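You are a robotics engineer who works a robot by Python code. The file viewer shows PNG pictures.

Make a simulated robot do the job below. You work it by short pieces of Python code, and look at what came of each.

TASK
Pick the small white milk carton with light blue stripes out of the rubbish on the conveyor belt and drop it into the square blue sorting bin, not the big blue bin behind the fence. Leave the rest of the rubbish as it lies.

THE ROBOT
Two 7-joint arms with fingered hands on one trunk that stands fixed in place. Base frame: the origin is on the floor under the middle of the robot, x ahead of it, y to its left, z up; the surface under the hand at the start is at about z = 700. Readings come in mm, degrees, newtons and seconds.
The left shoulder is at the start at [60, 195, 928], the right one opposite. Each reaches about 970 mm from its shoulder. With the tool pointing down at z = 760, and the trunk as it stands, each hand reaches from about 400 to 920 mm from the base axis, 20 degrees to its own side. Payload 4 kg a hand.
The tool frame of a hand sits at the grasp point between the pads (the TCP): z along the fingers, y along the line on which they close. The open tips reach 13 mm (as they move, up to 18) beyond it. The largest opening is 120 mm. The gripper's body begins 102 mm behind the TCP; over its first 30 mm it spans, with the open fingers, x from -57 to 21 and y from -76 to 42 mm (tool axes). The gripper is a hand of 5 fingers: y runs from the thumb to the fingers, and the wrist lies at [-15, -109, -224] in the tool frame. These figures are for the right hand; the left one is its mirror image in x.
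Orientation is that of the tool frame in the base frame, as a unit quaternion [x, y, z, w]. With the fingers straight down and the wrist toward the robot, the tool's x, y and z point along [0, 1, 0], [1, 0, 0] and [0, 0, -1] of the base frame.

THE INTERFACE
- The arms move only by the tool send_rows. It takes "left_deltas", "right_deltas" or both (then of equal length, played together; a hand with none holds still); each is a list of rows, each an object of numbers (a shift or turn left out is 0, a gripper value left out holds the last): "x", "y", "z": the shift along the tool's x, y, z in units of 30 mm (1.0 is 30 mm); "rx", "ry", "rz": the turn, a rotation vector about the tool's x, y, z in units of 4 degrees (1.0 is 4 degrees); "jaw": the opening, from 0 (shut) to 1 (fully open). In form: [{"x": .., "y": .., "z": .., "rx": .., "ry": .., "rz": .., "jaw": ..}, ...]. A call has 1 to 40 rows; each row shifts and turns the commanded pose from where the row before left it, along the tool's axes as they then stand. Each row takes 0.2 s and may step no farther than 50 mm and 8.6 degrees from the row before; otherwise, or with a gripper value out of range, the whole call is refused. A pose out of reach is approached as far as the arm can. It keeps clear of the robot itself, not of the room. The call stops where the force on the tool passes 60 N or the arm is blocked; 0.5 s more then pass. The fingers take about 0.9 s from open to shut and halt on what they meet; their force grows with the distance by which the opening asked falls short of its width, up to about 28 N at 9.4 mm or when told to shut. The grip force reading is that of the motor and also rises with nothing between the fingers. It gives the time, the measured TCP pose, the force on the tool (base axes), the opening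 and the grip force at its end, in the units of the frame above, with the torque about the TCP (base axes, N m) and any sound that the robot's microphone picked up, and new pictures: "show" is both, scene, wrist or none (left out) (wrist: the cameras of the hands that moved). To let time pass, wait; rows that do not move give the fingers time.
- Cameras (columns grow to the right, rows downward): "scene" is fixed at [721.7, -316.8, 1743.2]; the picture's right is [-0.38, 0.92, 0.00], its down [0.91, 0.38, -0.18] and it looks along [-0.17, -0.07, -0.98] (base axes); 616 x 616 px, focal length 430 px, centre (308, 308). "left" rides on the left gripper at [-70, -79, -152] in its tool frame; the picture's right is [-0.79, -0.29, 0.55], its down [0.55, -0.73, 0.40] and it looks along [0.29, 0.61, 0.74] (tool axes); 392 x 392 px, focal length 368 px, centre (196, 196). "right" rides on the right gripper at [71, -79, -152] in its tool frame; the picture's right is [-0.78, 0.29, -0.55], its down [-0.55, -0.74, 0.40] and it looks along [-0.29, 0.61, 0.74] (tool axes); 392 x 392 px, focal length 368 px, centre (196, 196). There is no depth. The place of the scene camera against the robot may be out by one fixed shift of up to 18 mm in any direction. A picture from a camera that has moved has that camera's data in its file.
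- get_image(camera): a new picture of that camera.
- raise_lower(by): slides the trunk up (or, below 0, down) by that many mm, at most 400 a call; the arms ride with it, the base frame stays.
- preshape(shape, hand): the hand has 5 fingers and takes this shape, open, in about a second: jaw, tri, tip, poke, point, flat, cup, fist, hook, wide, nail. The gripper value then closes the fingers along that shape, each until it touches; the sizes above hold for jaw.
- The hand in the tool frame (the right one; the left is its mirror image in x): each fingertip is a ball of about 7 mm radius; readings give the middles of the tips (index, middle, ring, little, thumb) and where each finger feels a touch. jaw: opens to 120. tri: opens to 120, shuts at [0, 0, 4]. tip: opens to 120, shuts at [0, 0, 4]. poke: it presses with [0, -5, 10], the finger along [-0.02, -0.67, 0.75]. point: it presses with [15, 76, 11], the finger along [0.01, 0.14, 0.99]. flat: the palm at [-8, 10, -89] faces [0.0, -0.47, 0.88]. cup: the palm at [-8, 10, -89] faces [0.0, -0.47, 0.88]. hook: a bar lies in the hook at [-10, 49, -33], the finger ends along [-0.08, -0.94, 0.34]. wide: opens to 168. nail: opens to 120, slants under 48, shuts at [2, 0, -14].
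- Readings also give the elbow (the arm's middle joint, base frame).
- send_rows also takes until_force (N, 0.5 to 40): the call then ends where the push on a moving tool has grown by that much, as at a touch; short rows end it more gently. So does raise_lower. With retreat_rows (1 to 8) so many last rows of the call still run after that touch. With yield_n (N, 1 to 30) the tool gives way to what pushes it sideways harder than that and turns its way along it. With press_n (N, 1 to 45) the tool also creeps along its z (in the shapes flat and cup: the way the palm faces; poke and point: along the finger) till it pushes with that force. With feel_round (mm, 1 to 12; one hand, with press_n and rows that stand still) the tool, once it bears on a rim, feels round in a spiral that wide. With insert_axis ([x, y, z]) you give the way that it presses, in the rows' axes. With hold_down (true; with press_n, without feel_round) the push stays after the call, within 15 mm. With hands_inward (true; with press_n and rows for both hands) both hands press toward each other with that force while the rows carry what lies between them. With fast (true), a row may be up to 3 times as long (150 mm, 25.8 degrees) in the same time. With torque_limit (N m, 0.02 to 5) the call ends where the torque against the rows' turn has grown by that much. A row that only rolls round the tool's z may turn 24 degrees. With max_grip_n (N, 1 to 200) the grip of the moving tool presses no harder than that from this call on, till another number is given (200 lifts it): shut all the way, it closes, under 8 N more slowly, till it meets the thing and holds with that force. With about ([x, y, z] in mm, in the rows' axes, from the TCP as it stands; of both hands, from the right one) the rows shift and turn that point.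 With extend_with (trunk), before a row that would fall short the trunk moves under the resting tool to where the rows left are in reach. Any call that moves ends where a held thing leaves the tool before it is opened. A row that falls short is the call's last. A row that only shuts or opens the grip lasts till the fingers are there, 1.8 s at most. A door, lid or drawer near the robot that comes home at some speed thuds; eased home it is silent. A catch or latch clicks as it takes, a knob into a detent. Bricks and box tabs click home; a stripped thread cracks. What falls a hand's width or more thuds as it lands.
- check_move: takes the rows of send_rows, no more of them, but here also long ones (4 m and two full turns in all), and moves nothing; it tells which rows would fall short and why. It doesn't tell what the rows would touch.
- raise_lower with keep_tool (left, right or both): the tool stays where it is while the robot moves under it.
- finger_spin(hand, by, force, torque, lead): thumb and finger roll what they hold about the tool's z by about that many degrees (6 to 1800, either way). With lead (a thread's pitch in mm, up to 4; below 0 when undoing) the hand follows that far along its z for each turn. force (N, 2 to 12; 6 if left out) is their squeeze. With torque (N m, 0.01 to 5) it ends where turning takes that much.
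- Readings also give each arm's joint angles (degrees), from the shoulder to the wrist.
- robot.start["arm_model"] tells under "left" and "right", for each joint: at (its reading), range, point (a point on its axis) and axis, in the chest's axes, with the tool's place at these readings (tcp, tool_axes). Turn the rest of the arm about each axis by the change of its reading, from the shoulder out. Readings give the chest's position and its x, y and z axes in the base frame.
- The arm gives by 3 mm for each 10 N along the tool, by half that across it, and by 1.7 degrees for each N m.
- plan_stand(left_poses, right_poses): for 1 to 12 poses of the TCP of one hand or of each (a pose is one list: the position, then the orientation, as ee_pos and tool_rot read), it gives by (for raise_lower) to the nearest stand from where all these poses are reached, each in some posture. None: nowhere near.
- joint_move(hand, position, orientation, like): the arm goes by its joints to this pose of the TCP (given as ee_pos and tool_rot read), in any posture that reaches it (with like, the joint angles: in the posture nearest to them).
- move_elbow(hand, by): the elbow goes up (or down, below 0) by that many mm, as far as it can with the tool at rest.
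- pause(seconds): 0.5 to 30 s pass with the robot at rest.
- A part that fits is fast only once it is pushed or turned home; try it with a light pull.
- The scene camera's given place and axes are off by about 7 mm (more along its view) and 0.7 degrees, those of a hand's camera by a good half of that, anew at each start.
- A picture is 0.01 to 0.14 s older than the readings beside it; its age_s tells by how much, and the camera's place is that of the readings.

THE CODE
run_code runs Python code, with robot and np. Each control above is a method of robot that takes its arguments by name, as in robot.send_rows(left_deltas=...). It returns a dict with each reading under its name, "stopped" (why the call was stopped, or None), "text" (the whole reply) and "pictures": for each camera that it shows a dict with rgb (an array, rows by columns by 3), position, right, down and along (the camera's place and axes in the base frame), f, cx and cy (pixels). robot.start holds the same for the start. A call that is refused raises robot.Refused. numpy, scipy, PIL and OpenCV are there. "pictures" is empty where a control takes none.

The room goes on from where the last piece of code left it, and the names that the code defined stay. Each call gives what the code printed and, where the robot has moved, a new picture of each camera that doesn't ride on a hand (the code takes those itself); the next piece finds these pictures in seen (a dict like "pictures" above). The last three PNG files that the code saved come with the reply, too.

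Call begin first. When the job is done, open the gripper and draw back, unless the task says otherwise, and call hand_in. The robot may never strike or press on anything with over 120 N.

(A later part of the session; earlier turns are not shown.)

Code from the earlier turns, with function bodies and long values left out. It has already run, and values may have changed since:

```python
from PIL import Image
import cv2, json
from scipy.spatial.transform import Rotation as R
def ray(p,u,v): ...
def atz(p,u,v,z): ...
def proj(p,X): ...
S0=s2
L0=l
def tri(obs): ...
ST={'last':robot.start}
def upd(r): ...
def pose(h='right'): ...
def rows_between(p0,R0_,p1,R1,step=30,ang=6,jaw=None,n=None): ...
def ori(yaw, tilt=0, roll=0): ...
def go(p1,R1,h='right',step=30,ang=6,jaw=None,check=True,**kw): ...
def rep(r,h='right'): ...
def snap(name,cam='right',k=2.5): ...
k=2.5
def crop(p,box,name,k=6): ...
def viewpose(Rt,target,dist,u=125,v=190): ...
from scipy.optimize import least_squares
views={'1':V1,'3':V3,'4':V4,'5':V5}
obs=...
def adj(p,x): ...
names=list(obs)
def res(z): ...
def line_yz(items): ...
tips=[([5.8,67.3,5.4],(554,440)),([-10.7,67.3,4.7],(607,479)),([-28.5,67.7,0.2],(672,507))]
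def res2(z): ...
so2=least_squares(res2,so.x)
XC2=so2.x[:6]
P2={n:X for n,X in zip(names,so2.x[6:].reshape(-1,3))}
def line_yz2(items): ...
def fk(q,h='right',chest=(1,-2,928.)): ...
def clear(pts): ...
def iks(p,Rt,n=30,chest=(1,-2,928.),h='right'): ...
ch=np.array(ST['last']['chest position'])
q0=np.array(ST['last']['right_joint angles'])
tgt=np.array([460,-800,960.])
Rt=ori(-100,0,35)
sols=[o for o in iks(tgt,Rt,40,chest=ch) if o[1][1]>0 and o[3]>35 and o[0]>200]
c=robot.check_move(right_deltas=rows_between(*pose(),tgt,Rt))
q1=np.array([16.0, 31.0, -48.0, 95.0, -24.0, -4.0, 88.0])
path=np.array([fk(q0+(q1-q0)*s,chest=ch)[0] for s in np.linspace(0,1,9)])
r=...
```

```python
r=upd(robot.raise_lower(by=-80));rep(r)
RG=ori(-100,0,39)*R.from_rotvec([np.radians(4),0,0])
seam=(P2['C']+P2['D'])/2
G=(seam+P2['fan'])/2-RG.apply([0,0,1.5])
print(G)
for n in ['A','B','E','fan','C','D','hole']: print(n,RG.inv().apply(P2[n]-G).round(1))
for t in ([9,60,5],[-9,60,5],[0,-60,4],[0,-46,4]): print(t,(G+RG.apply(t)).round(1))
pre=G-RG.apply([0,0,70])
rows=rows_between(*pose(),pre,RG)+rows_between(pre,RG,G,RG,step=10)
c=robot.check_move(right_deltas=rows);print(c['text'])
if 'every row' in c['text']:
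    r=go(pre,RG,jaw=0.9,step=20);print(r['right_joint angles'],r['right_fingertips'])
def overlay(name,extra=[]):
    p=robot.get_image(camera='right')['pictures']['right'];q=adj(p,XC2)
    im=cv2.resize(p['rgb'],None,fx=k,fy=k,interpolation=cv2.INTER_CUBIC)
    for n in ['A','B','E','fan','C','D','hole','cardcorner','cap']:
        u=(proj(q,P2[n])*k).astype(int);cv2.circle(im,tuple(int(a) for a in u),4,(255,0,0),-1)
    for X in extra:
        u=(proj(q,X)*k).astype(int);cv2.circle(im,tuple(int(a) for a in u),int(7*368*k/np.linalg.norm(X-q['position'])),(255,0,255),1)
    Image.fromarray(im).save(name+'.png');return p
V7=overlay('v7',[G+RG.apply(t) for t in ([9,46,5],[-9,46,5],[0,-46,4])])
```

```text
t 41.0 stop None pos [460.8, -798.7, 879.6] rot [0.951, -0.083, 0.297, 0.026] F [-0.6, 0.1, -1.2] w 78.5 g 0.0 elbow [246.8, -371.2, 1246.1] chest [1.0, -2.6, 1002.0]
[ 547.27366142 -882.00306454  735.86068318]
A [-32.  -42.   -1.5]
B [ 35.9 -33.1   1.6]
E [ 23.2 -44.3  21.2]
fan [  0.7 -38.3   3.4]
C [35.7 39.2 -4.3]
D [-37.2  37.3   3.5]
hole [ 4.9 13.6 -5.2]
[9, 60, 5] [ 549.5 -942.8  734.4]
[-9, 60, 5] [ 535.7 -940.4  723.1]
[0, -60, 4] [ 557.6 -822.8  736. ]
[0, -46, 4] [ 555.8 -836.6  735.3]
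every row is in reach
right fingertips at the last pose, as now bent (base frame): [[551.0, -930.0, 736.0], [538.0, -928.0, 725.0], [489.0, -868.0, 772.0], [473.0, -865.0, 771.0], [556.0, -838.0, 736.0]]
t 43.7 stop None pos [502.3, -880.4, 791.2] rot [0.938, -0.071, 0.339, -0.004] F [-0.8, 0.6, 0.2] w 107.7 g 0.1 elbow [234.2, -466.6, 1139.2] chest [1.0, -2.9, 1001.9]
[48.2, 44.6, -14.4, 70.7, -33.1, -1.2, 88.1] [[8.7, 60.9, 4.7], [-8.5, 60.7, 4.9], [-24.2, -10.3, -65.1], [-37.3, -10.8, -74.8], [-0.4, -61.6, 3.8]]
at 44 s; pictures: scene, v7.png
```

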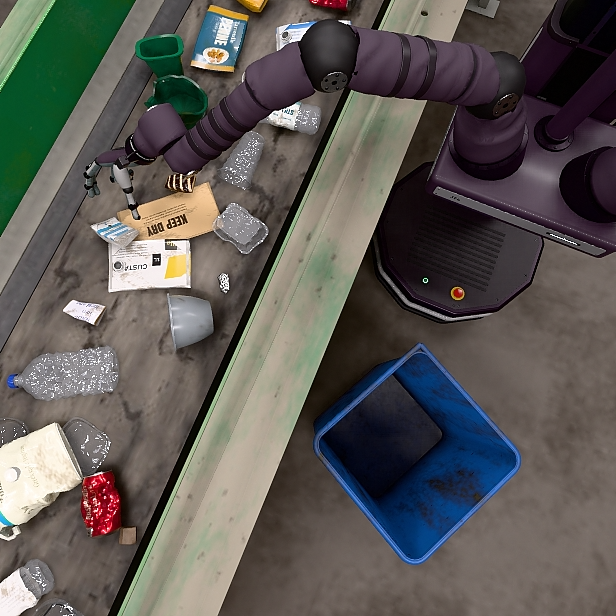

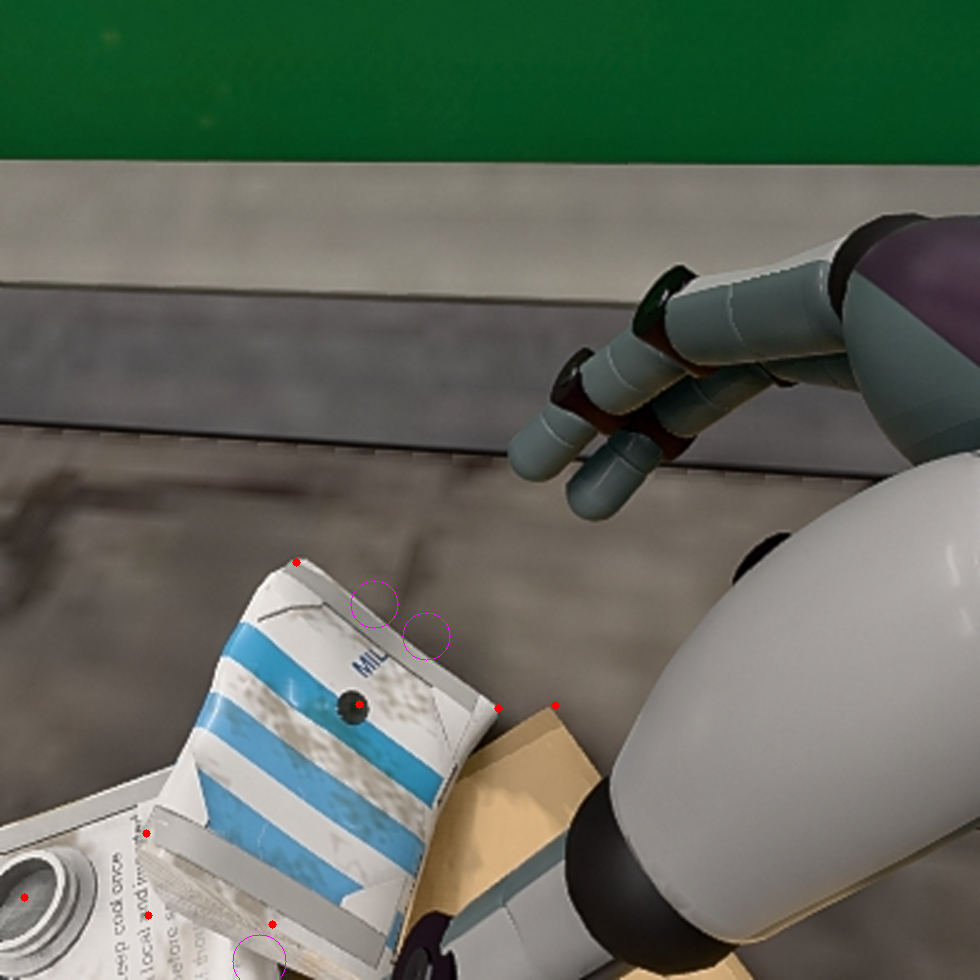

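```python
r=go(G-RG.apply([0,0,30]),RG,step=10,until_force=3)
V8=overlay('v8',[G+RG.apply(t) for t in ([9,46,5],[-9,46,5],[0,-46,4])])
if r and not r['stopped']:
    r=go(G,RG,step=6,until_force=2.5);print(r['text'])
    V9=overlay('v9',[G+RG.apply(t) for t in ([9,46,5],[-9,46,5],[0,-46,4])])
    S=robot.get_image(camera='scene')['pictures']['scene'];crop(S,(50,150,190,290),'cs',7)
```

```text
t 45.9 stop None pos [527.8, -879.9, 759.1] rot [0.94, -0.07, 0.334, -0.003] F [-0.4, -0.3, 0.2] w 107.7 g 0.0 elbow [254.0, -468.3, 1109.6] chest [1.1, -2.9, 1002.0]
t 47.6 stop None pos [548.5, -883.2, 735.9] rot [0.94, -0.07, 0.335, -0.003] F [0.3, -0.7, -0.3] w 107.7 g 0.1 elbow [266.7, -472.1, 1075.1] chest [1.2, -2.9, 1002.0]
clock: 47.6
left_ee_pos: [478.1, 331.5, 1002.9]
left_tool_rot: [0.5, 0.866, -0.002, 0.002]
left_force: [0.7, 1.0, -0.4]
left_moment: [-0.02, -0.01, 0.01]
left_grip_width: 119.6
left_grasp_force: 0.1
left_shape: jaw
left_fingertips: [[-6.2, 66.8, 5.3], [11.3, 66.5, 5.3], [27.0, 67.8, 0.3], [42.9, 69.4, -18.1], [-0.2, -67.0, 1.8]]
left_joint angles: [-95.9, 32.0, -108.1, 125.1, -2.0, 25.3, 21.6]
left_elbow: [78.6, 131.3, 1350.4]
right_ee_pos: [548.5, -883.2, 735.9]
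right_tool_rot: [0.94, -0.07, 0.335, -0.003]
right_force: [0.3, -0.7, -0.3]
right_moment: [0.02, 0.02, -0.03]
right_grip_width: 107.7
right_grasp_force: 0.1
right_shape: tri
right_fingertips: [[8.7, 60.9, 4.7], [-8.5, 60.7, 4.9], [-24.2, -10.3, -65.1], [-37.3, -10.8, -74.8], [-0.4, -61.6, 3.8]]
right_joint angles: [46.3, 56.6, -16.7, 57.7, -31.1, 1.1, 90.4]
right_elbow: [266.7, -472.1, 1075.1]
right joints allow a turn about the tool's z of: [30.0, -70.0]
trunk travel left (down, up): [-423.0, 167.0]
chest position: [1.2, -2.9, 1002.0]
chest axes: [[1.0, 0.0, -0.0015], [0.0, 1.0, 0.0015], [0.0015, -0.0015, 1.0]]
at 48 s; pictures: scene, v8.png, v9.png, cs.png
```

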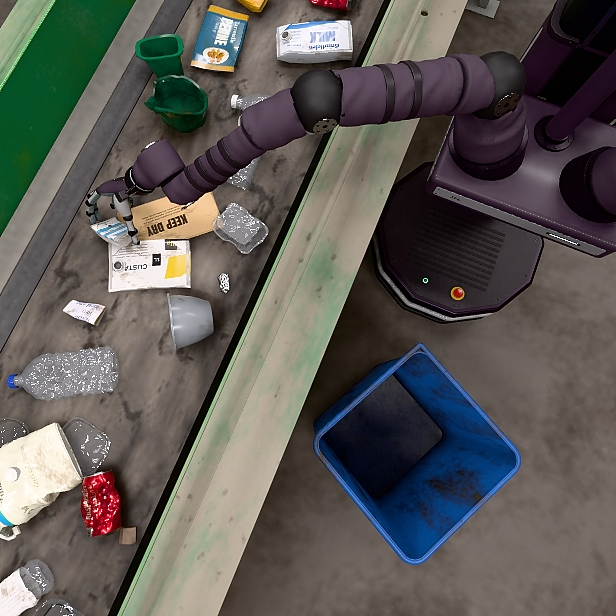

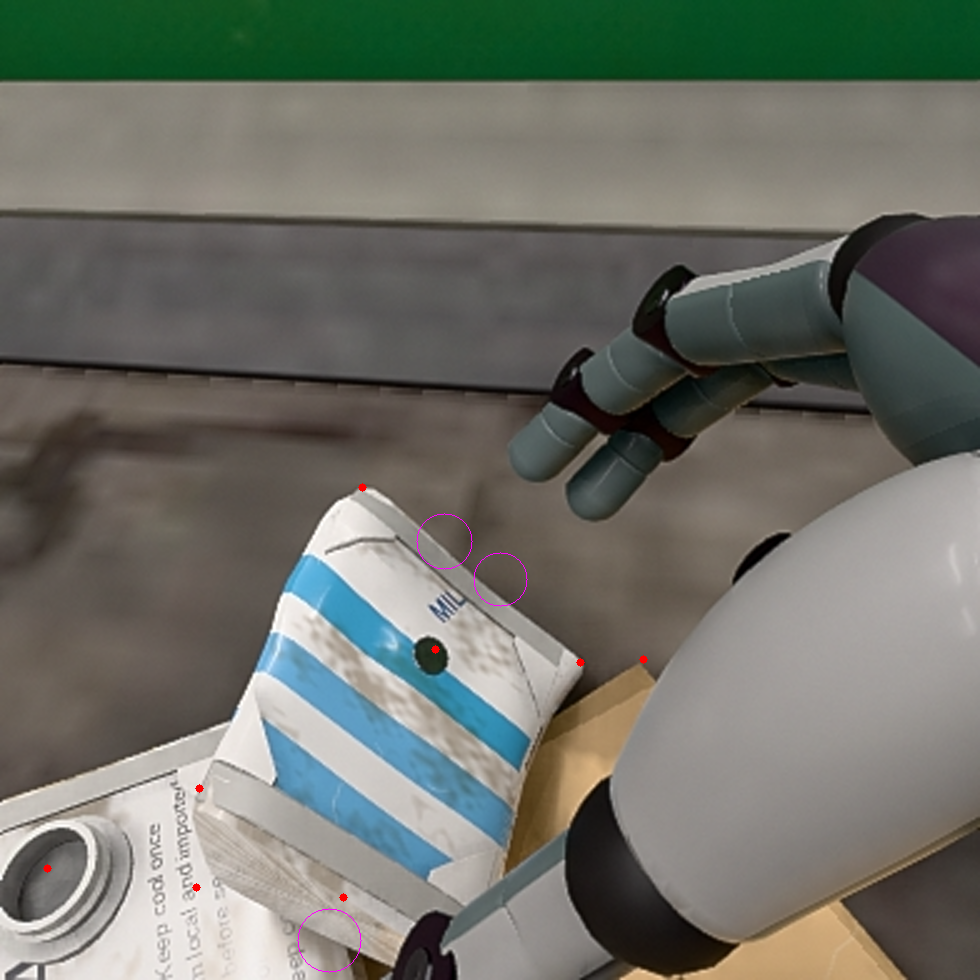

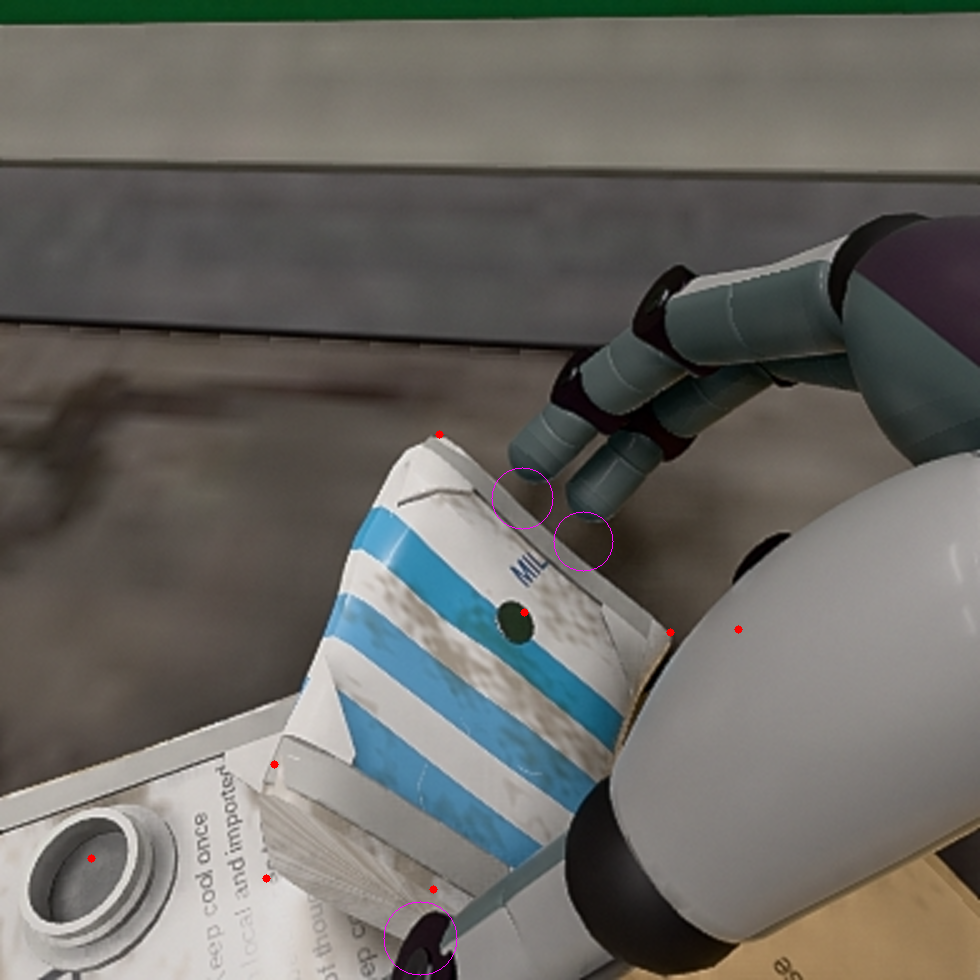

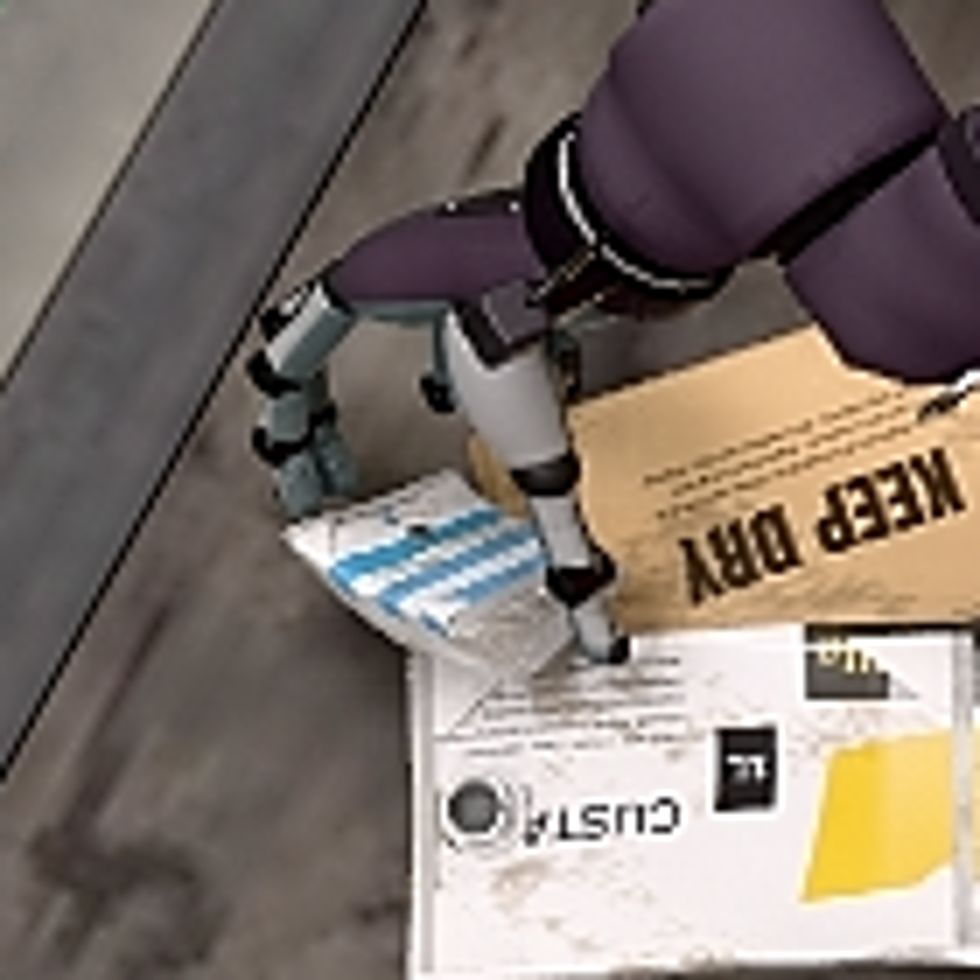

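```python
views.update({'7':V7,'8':V8,'9':V9})
obs['hole'].update({'7':(352,708),'8':(431,656),'9':(515,622)})
obs['cardcorner'].update({'7':(552,708),'8':(641,664)})
obs['cap'].update({'8':(48,873),'9':(83,866)})
obs['C'].update({'7':(299,561),'8':(364,489),'9':(438,437)})
obs['D'].update({'7':(495,711),'8':(580,667),'9':(669,640)})
obs['fold'].update({'8':(177,771),'9':(223,757)})
tips+= [([8.7,60.9,4.7],(537,453)),([-8.5,60.7,4.9],(594,492))]
so3=least_squares(res2,so2.x);XC2=so3.x[:6];print(XC2.round(2),np.sqrt(np.mean(so3.fun**2)))
P2={n:X for n,X in zip(names,so3.x[6:].reshape(-1,3))}
p,Rc=pose()
for n in ['A','B','E','fan','C','D','hole','fold']: print(n,P2[n].round(1),Rc.inv().apply(P2[n]-p).round(1),[np.round(proj(adj(views[v],XC2),P2[n])-np.array(u)/k,1).tolist() for v,u in obs[n].items()])
```

```text
[-7.03  0.4   4.75 -0.41 -0.08  0.06] 0.751816822364223
A [ 527.5 -836.1  719.8] [-32.5 -43.1  -2.7] [[-0.6, -0.1], [-0.3, -0.3], [0.2, 0.1], [0.4, 0.2]]
B [ 580.1 -854.1  759.6] [ 35.3 -34.2   0.3] [[1.0, -1.4], [-1.6, -1.0], [1.6, 1.1], [0.4, 1.4]]
E [ 584.3 -842.   737.4] [ 22.9 -45.6  19.7] [[-0.7, 1.4], [-0.1, -1.3]]
fan [ 555.3 -844.3  736.7] [  0.5 -39.5   2.1] [[0.8, -1.5], [0.1, 1.6]]
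C [ 566.5 -926.   759.6] [34.4 38.8 -5.2] [[-0.0, -0.2], [1.7, -0.1], [-0.0, 0.0], [0.4, 1.5], [-0.8, 1.1], [-0.9, 0.2], [0.2, -0.3]]
D [ 516.4 -913.4  708.3] [-37.9  35.6   2.5] [[0.0, 1.0], [-1.1, 1.0], [0.6, -0.8], [0.6, 0.7], [-0.6, 0.0], [-0.0, -0.9]]
hole [ 546.8 -895.2  742.6] [ 4.5 11.8 -5.8] [[0.2, -0.2], [-0.3, -0.6], [-0.7, 1.0], [-0.9, -1.0], [0.8, 0.7], [-0.7, -0.4], [1.2, -1.1]]
fold [ 607.4 -870.5  716.2] [ 31.  -19.2  51.9] [[0.2, 0.1], [-0.3, -0.1], [-1.5, 1.1], [1.4, -0.9]]
at 48 s; pictures: none, as the robot has not moved
```

```python
r=upd(robot.send_rows(right_deltas=[dict(z=1/30,y=-0.7/30,jaw=0.8),dict(jaw=0.72),dict(jaw=0.0),dict(),dict()],max_grip_n=6))
print('\n'.join(l for l in r['text'].split('\n') if not l.startswith('left')))
V10=overlay('v10')
S=robot.get_image(camera='scene')['pictures']['scene'];crop(S,(50,150,190,290),'cs',7)
```

```text
clock: 50.4
right_ee_pos: [549.9, -882.1, 733.7]
right_tool_rot: [0.94, -0.07, 0.335, -0.003]
right_force: [0.1, -1.0, -0.5]
right_mean force: [0.14, -0.13, -0.05]
right_moment: [0.05, -0.03, 0.01]
right_grip_width: 76.0
right_grasp_force: 6.4
right_shape: tri
right_fingertips: [[9.3, 44.5, 5.2], [-9.2, 43.6, 4.8], [-23.9, -8.6, -75.6], [-36.8, -7.8, -83.3], [0.5, -47.2, 3.6]]
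right_touch: [[9.2, 39.9, 5.2], [-7.9, 38.9, 3.6], -, -, [0.4, -41.1, 4.2]]
right_joint angles: [46.0, 56.8, -17.1, 57.7, -30.8, 1.0, 90.5]
right_elbow: [269.5, -472.0, 1072.9]
right joints allow a turn about the tool's z of: [30.0, -70.0]
trunk travel left (down, up): [-423.0, 167.0]
chest position: [1.2, -2.9, 1001.9]
chest axes: [[1.0, 0.0, -0.0015], [0.0, 1.0, 0.0015], [0.0015, -0.0015, 1.0]]
at 50 s; pictures: scene, v10.png, cs.png
```

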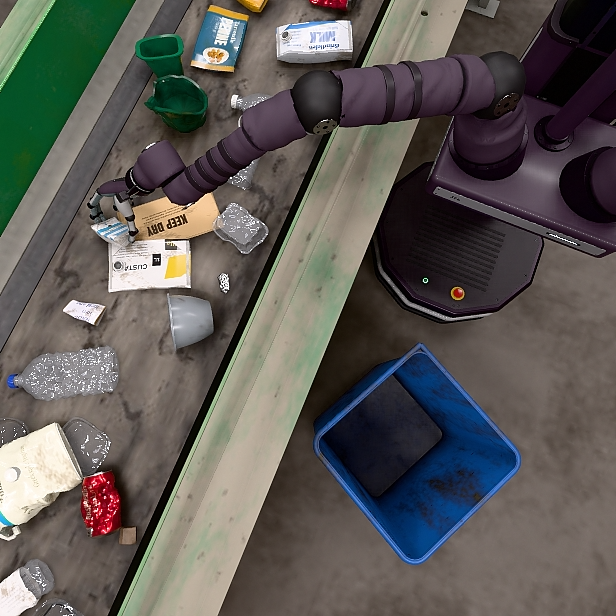

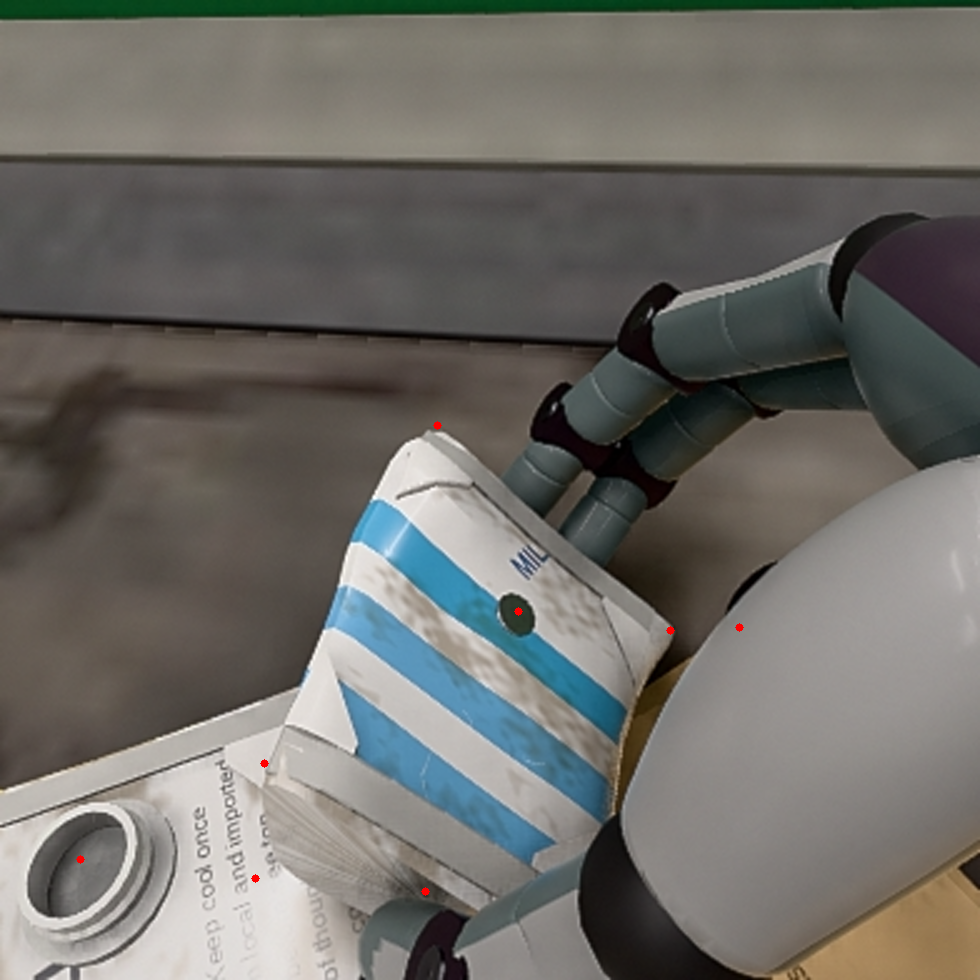

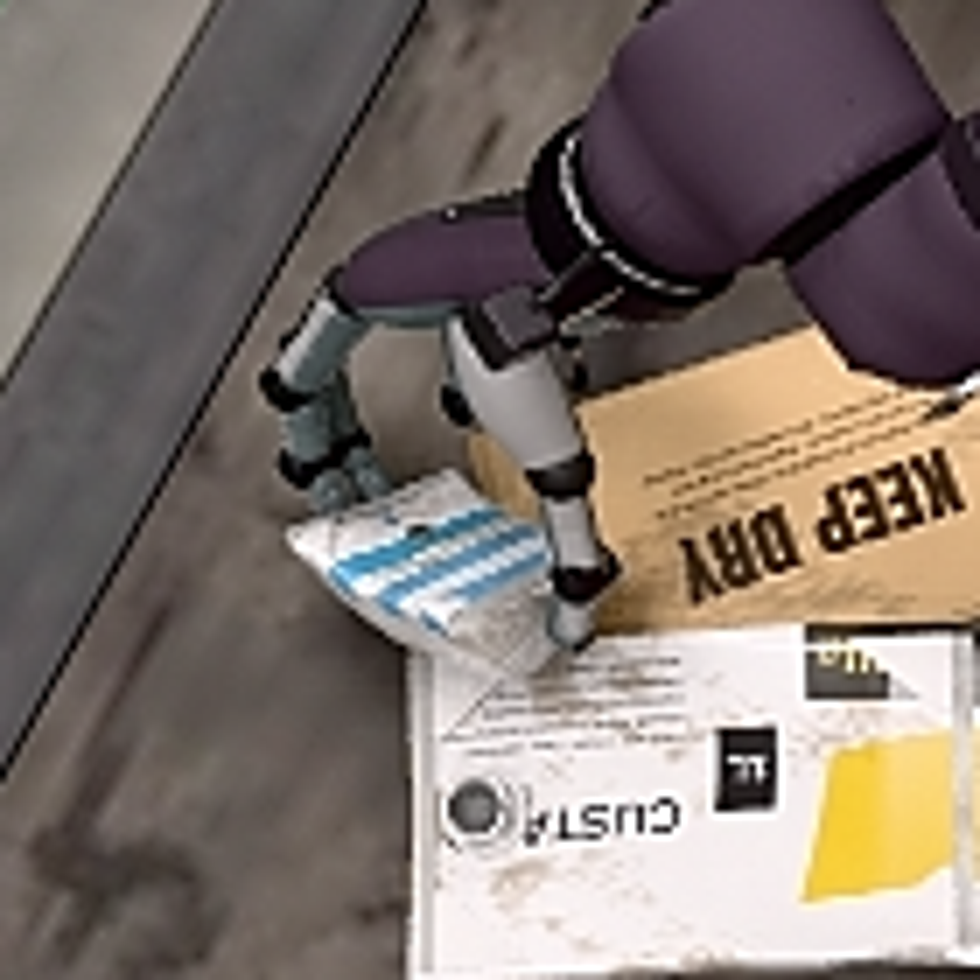

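```python
def rr_(r): print('\n'.join(l for l in r['text'].split('\n') if not l.startswith(('left','chest axes','trunk','right joints'))))
p,Rc=pose()
r=go(p+[-3,3,40],Rc,step=6);rr_(r)
V11=snap('v11')
S=robot.get_image(camera='scene')['pictures']['scene'];crop(S,(50,150,190,290),'cs',7)
```

```text
t 52.5 stop None pos [545.9, -879.2, 773.8] rot [0.94, -0.07, 0.335, -0.003] F [-0.2, -0.4, -0.6] w 76.0 g 6.3 elbow [261.6, -466.3, 1110.2] chest [1.2, -3.0, 1001.9]
clock: 52.5
right_ee_pos: [545.9, -879.2, 773.8]
right_tool_rot: [0.94, -0.07, 0.335, -0.003]
right_force: [-0.2, -0.4, -0.6]
right_moment: [0.0, -0.03, 0.0]
right_grip_width: 76.0
right_grasp_force: 6.3
right_shape: tri
right_fingertips: [[9.3, 44.5, 5.2], [-9.2, 43.6, 4.8], [-23.8, -6.4, -78.4], [-38.2, -7.6, -84.0], [0.5, -47.2, 3.6]]
right_touch: [[8.9, 40.6, 4.5], [-8.0, 39.6, 3.7], -, -, [0.2, -39.9, 4.0]]
right_joint angles: [45.4, 51.2, -15.8, 61.6, -30.7, 2.9, 88.6]
right_elbow: [261.6, -466.3, 1110.2]
chest position: [1.2, -3.0, 1001.9]
at 52 s; pictures: scene, v11.png, cs.png
```

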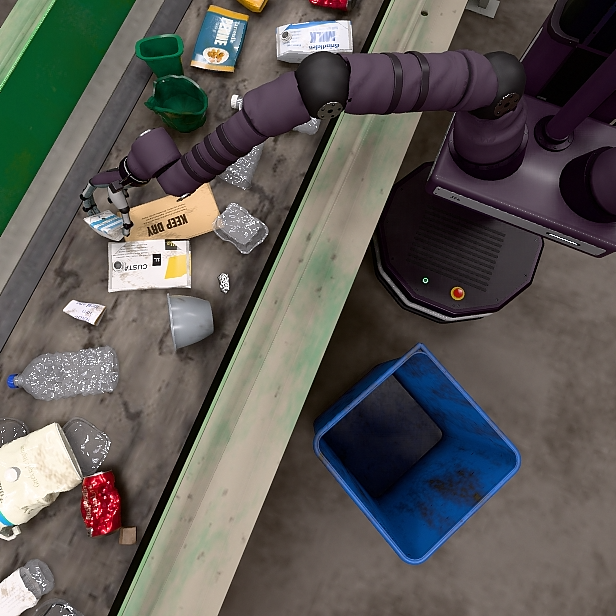

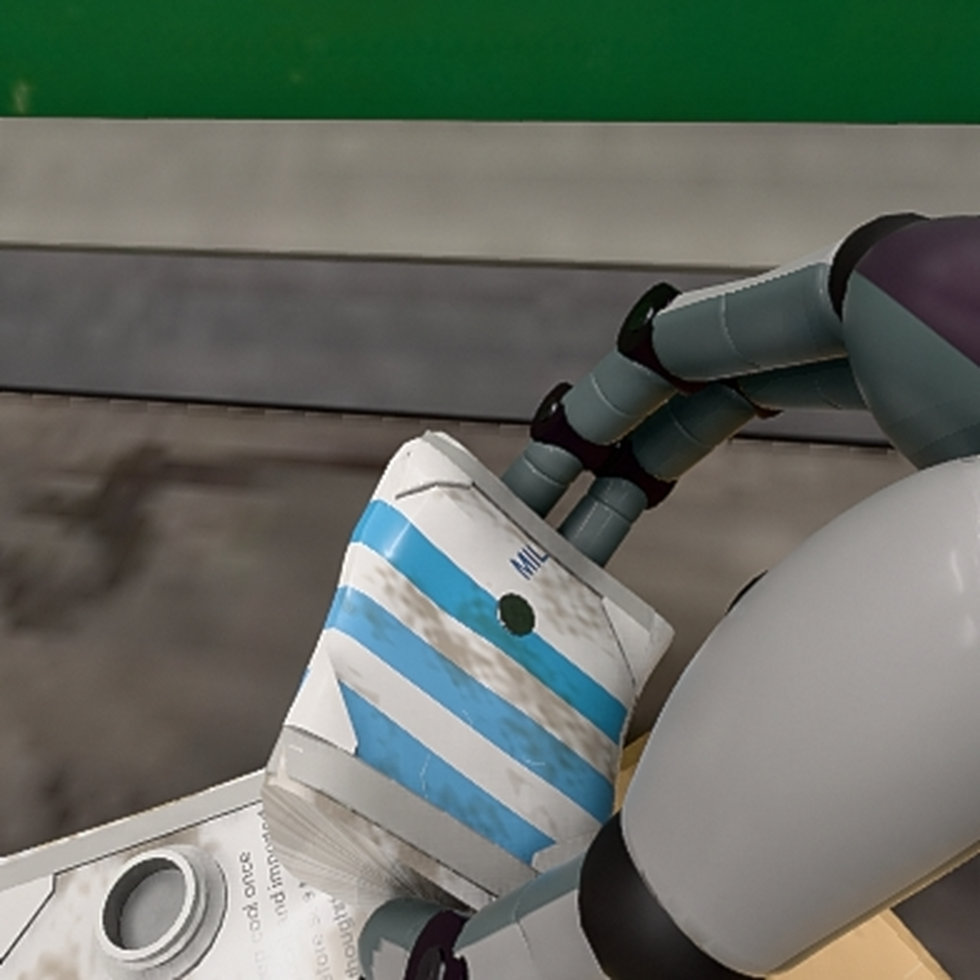

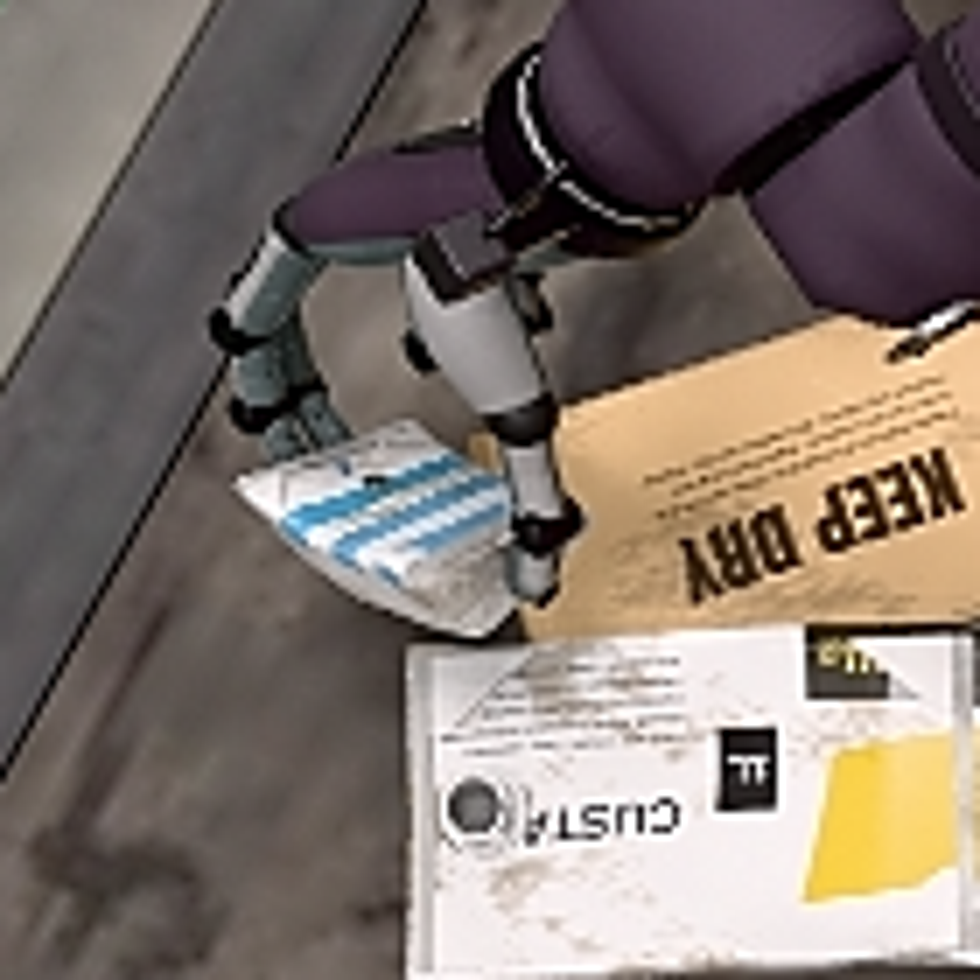

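```python
p,Rc=pose()
r=go([510,-830,900],Rc,step=18)
if r and not r['stopped']:
    r=go([520,-700,1070],ori(-65,5,15),step=18,ang=3);rr_(r)
V12=snap('v12',k=2)
p,Rc=pose()
W=[(np.array([660,-380,1070.]),ori(-25,5,0)),(np.array([745,0,1000.]),ori(10,5,0))]
rows=rows_between(p,Rc,*W[0],step=30)+rows_between(*W[0],*W[1],step=30)
print(len(rows),robot.check_move(right_deltas=rows)['text'])
```

```text
t 54.6 stop None pos [511.4, -830.2, 901.1] rot [0.94, -0.07, 0.335, -0.003] F [0.4, -0.1, 0.3] w 76.0 g 6.2 elbow [222.2, -413.4, 1226.5] chest [1.1, -2.7, 1001.9]
t 58.1 stop None pos [519.2, -701.1, 1069.8] rot [0.966, 0.219, 0.136, 0.012] F [-0.7, 0.7, 0.0] w 78.8 g 5.8 elbow [139.4, -365.4, 1304.3] chest [1.1, -0.6, 1000.0]
clock: 58.1
right_ee_pos: [519.2, -701.1, 1069.8]
right_tool_rot: [0.966, 0.219, 0.136, 0.012]
right_force: [-0.7, 0.7, 0.0]
right_moment: [0.0, 0.03, 0.0]
right_grip_width: 78.8
right_grasp_force: 5.8
right_shape: tri
right_fingertips: [[8.2, 44.6, 4.8], [-9.2, 43.6, 4.8], [-25.7, -5.8, -77.9], [-38.4, -7.0, -83.5], [0.5, -47.2, 3.6]]
right_touch: [[9.4, 39.6, 5.0], [-9.5, 38.1, 3.8], -, -, [-1.3, -40.7, 5.5]]
right_joint angles: [35.1, 9.3, 0.1, 83.1, -35.3, 34.7, 48.1]
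right_elbow: [139.4, -365.4, 1304.3]
chest position: [1.1, -0.6, 1000.0]
26 every row is in reach
right fingertips at the last pose, as now bent (base frame): [[786.0, 17.0, 997.0], [788.0, 0.0, 997.0], [734.0, -26.0, 1075.0], [735.0, -39.0, 1081.0], [697.0, -7.0, 990.0]]
at 58 s; pictures: scene, v12.png
```

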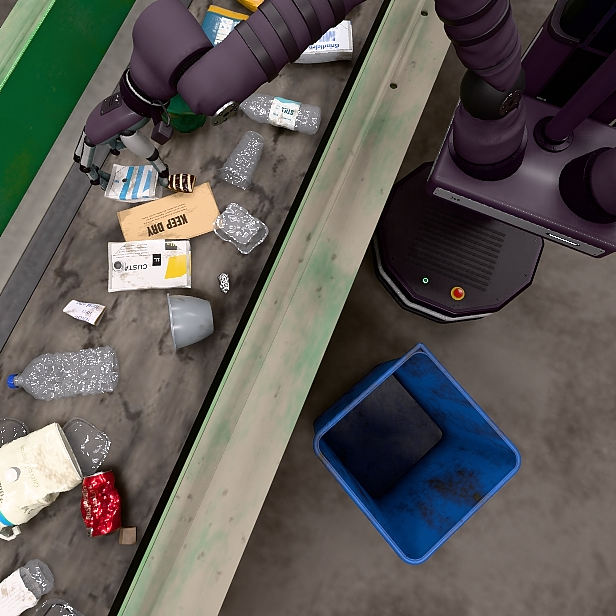

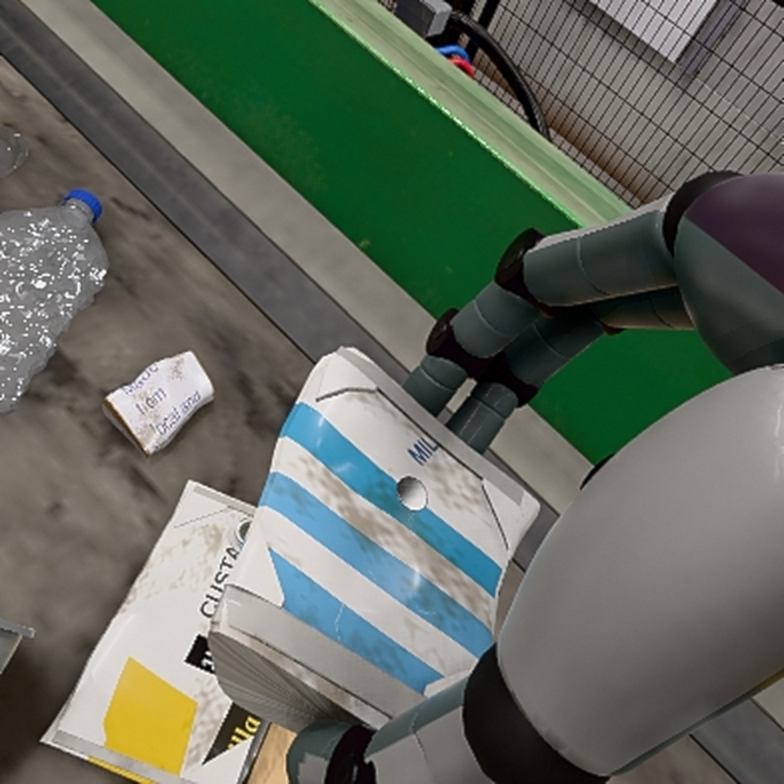

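```python
r=go(*W[0],step=20,ang=3)
if r and not r['stopped']:
    r=go(*W[1],step=20,ang=3);rr_(r)
V13=snap('v13',k=2)
for uv in [(420,347),(314,445),(414,564),(521,462)]: print(atz(S0,*uv,575).round())
```

```text
t 62.7 stop None pos [659.1, -378.2, 1070.4] rot [0.842, 0.538, 0.023, 0.038] F [0.1, 0.2, 0.4] w 76.4 g 5.8 elbow [168.0, -317.9, 1313.0] chest [0.8, -1.1, 998.6]
t 67.3 stop None pos [745.1, 0.4, 999.3] rot [0.643, 0.765, 0.036, 0.031] F [0.4, 0.2, -0.7] w 75.3 g 5.9 elbow [310.6, -225.9, 1254.7] chest [2.0, -0.7, 1000.2]
clock: 67.3
right_ee_pos: [745.1, 0.4, 999.3]
right_tool_rot: [0.643, 0.765, 0.036, 0.031]
right_force: [0.4, 0.2, -0.7]
right_moment: [0.02, 0.05, 0.04]
right_grip_width: 75.3
right_grasp_force: 5.9
right_shape: tri
right_fingertips: [[8.6, 45.2, 5.0], [-9.2, 43.6, 4.8], [-25.7, -5.8, -77.9], [-38.4, -7.0, -83.5], [1.2, -45.9, 3.4]]
right_touch: [[9.1, 40.2, 4.6], [-7.5, 37.5, 3.7], -, -, [1.1, -40.7, 4.4]]
right_joint angles: [-9.0, 39.9, 23.7, 83.7, -68.8, 41.0, 53.4]
right_elbow: [310.6, -225.9, 1254.7]
chest position: [2.0, -0.7, 1000.2]
[508. -76. 575.]
[ 854. -245.  575.]
[1022.   93.  575.]
[688. 267. 575.]
at 67 s; pictures: scene, v13.png
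```

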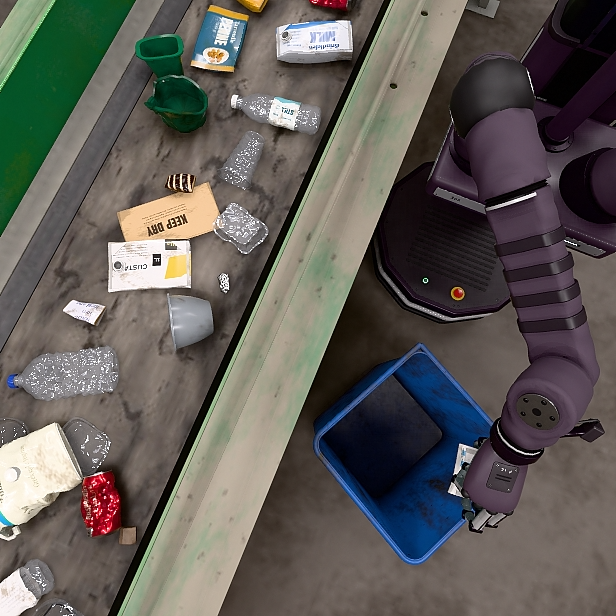

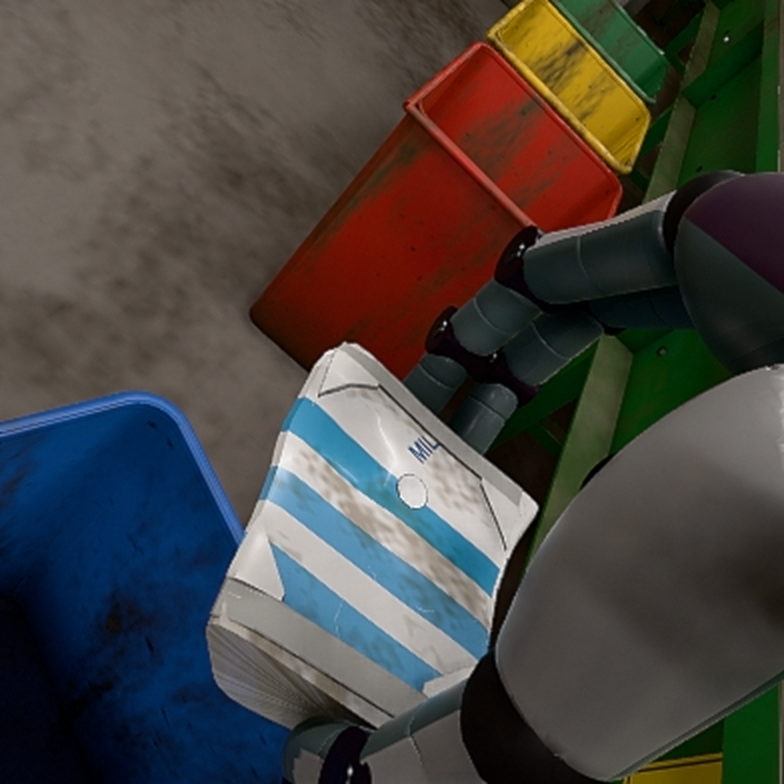

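```python
print(tri([(S0,414,564),(L0,182,182),(adj(V13,XC2),80,197)]))
r=upd(robot.raise_lower(by=-90));rep(r)
r=go([755,5,740],ori(10,10),step=20)
if r and not r['stopped']:
    print(r['right_joint angles'])
    p,Rc=pose()
    print(robot.check_move(right_deltas=rows_between(p,Rc,np.array([755,5,550.]),Rc,step=20))['text'])
V14=snap('v14',k=2)
```

```text
(array([1021.1,   95.5,  580.9]), [array([1.7, 0.8]), array([ 1.5, -3.2]), array([-2.6,  1.1])])
t 68.9 stop None pos [744.4, 0.1, 909.3] rot [0.643, 0.765, 0.031, 0.029] F [-0.1, 0.4, -0.3] w 75.2 g 6.1 elbow [310.8, -229.4, 1163.0] chest [2.0, 0.8, 909.0]
t 71.3 stop None pos [756.2, 5.9, 740.4] rot [0.64, 0.763, 0.069, 0.054] F [0.1, 0.3, 0.5] w 75.1 g 6.3 elbow [351.9, -225.4, 1113.9] chest [2.1, 0.8, 909.1]
[-6.3, 49.4, 9.9, 95.2, -116.4, 23.2, 100.7]
every row is in reach
right fingertips at the last pose, as now bent (base frame): [[799.0, 20.0, 554.0], [801.0, 3.0, 552.0], [741.0, -25.0, 625.0], [741.0, -38.0, 631.0], [712.0, -3.0, 537.0]]
at 71 s; pictures: scene, v14.png
```

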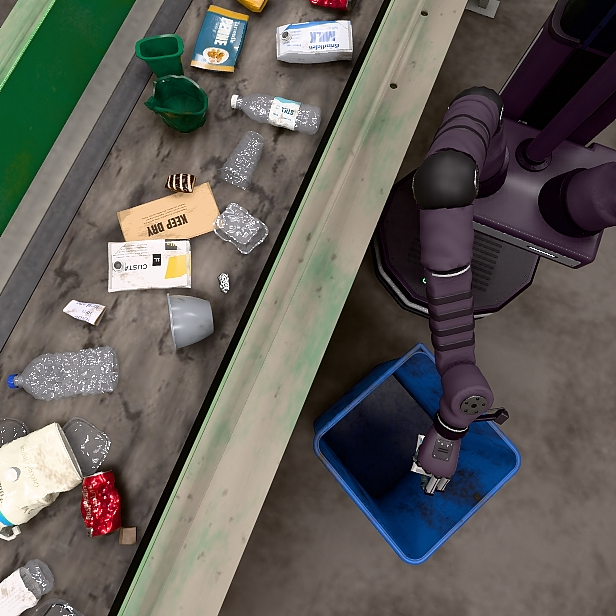

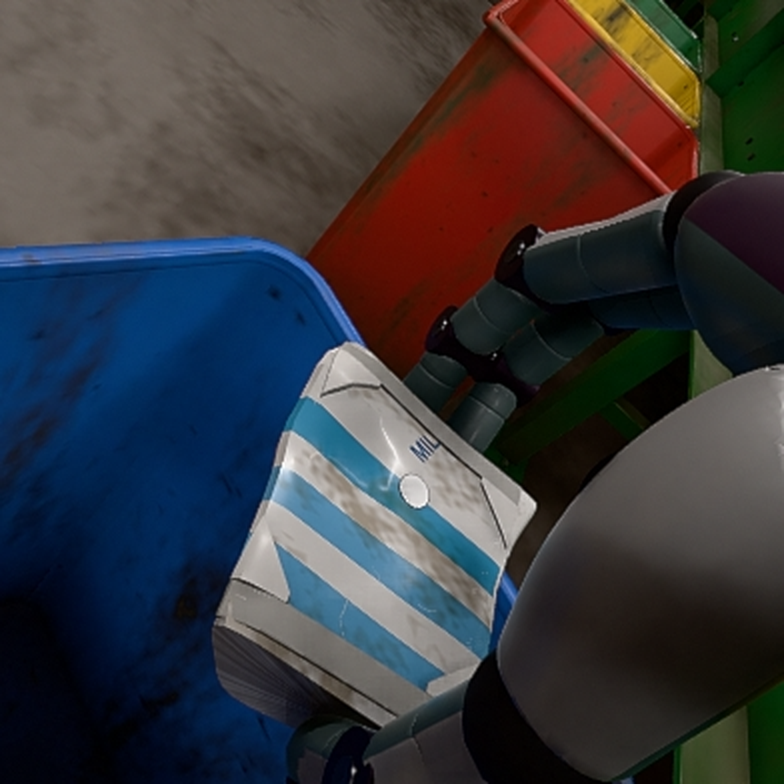

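```python
p,Rc=pose()
r=go([760,5,640],Rc,step=20)
if r and not r['stopped'] and r['right_elbow'][1]>-290:
    r=go([762,6,560],Rc,step=16)
    if r and not r['stopped']:
        Sb=robot.get_image(camera='scene')['pictures']['scene'];crop(Sb,(300,330,540,570),'before',4)
        r=upd(robot.send_rows(right_deltas=[dict(jaw=1.0),dict(),dict(),dict(),dict(),dict()]));rr_(r)
        V15=snap('v15',k=2)
        S=robot.get_image(camera='scene')['pictures']['scene'];crop(S,(300,330,540,570),'cs',4)
```

```text
t 73.0 stop None pos [759.5, 4.4, 637.9] rot [0.641, 0.763, 0.068, 0.053] F [0.1, 0.6, 0.2] w 75.1 g 5.6 elbow [386.6, -245.3, 1034.2] chest [2.2, 0.7, 909.1]
t 74.5 stop None pos [764.4, 4.4, 561.0] rot [0.639, 0.764, 0.069, 0.059] F [-0.5, 0.7, 0.1] w 75.1 g 6.4 elbow [405.0, -242.8, 971.1] chest [2.0, 0.5, 911.7]
clock: 80.6
right_ee_pos: [764.4, 4.5, 561.4]
right_tool_rot: [0.639, 0.764, 0.071, 0.059]
right_force: [0.3, -0.4, 0.9]
right_mean force: [-0.02, 0.05, 0.05]
right_moment: [0.01, 0.0, 0.03]
right_grip_width: 112.6
right_grasp_force: 0.0
right_shape: tri
right_fingertips: [[8.5, 66.0, 5.2], [-9.9, 66.9, 5.0], [-23.4, -9.5, -66.1], [-39.0, -10.8, -73.4], [-0.2, -66.8, 0.8]]
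right_joint angles: [5.9, 71.9, 15.8, 84.5, -146.4, 29.2, 116.5]
right_elbow: [405.0, -242.8, 971.1]
chest position: [1.9, 0.5, 911.7]
heard: thud
at 81 s; pictures: scene, before.png, v15.png, cs.png
```

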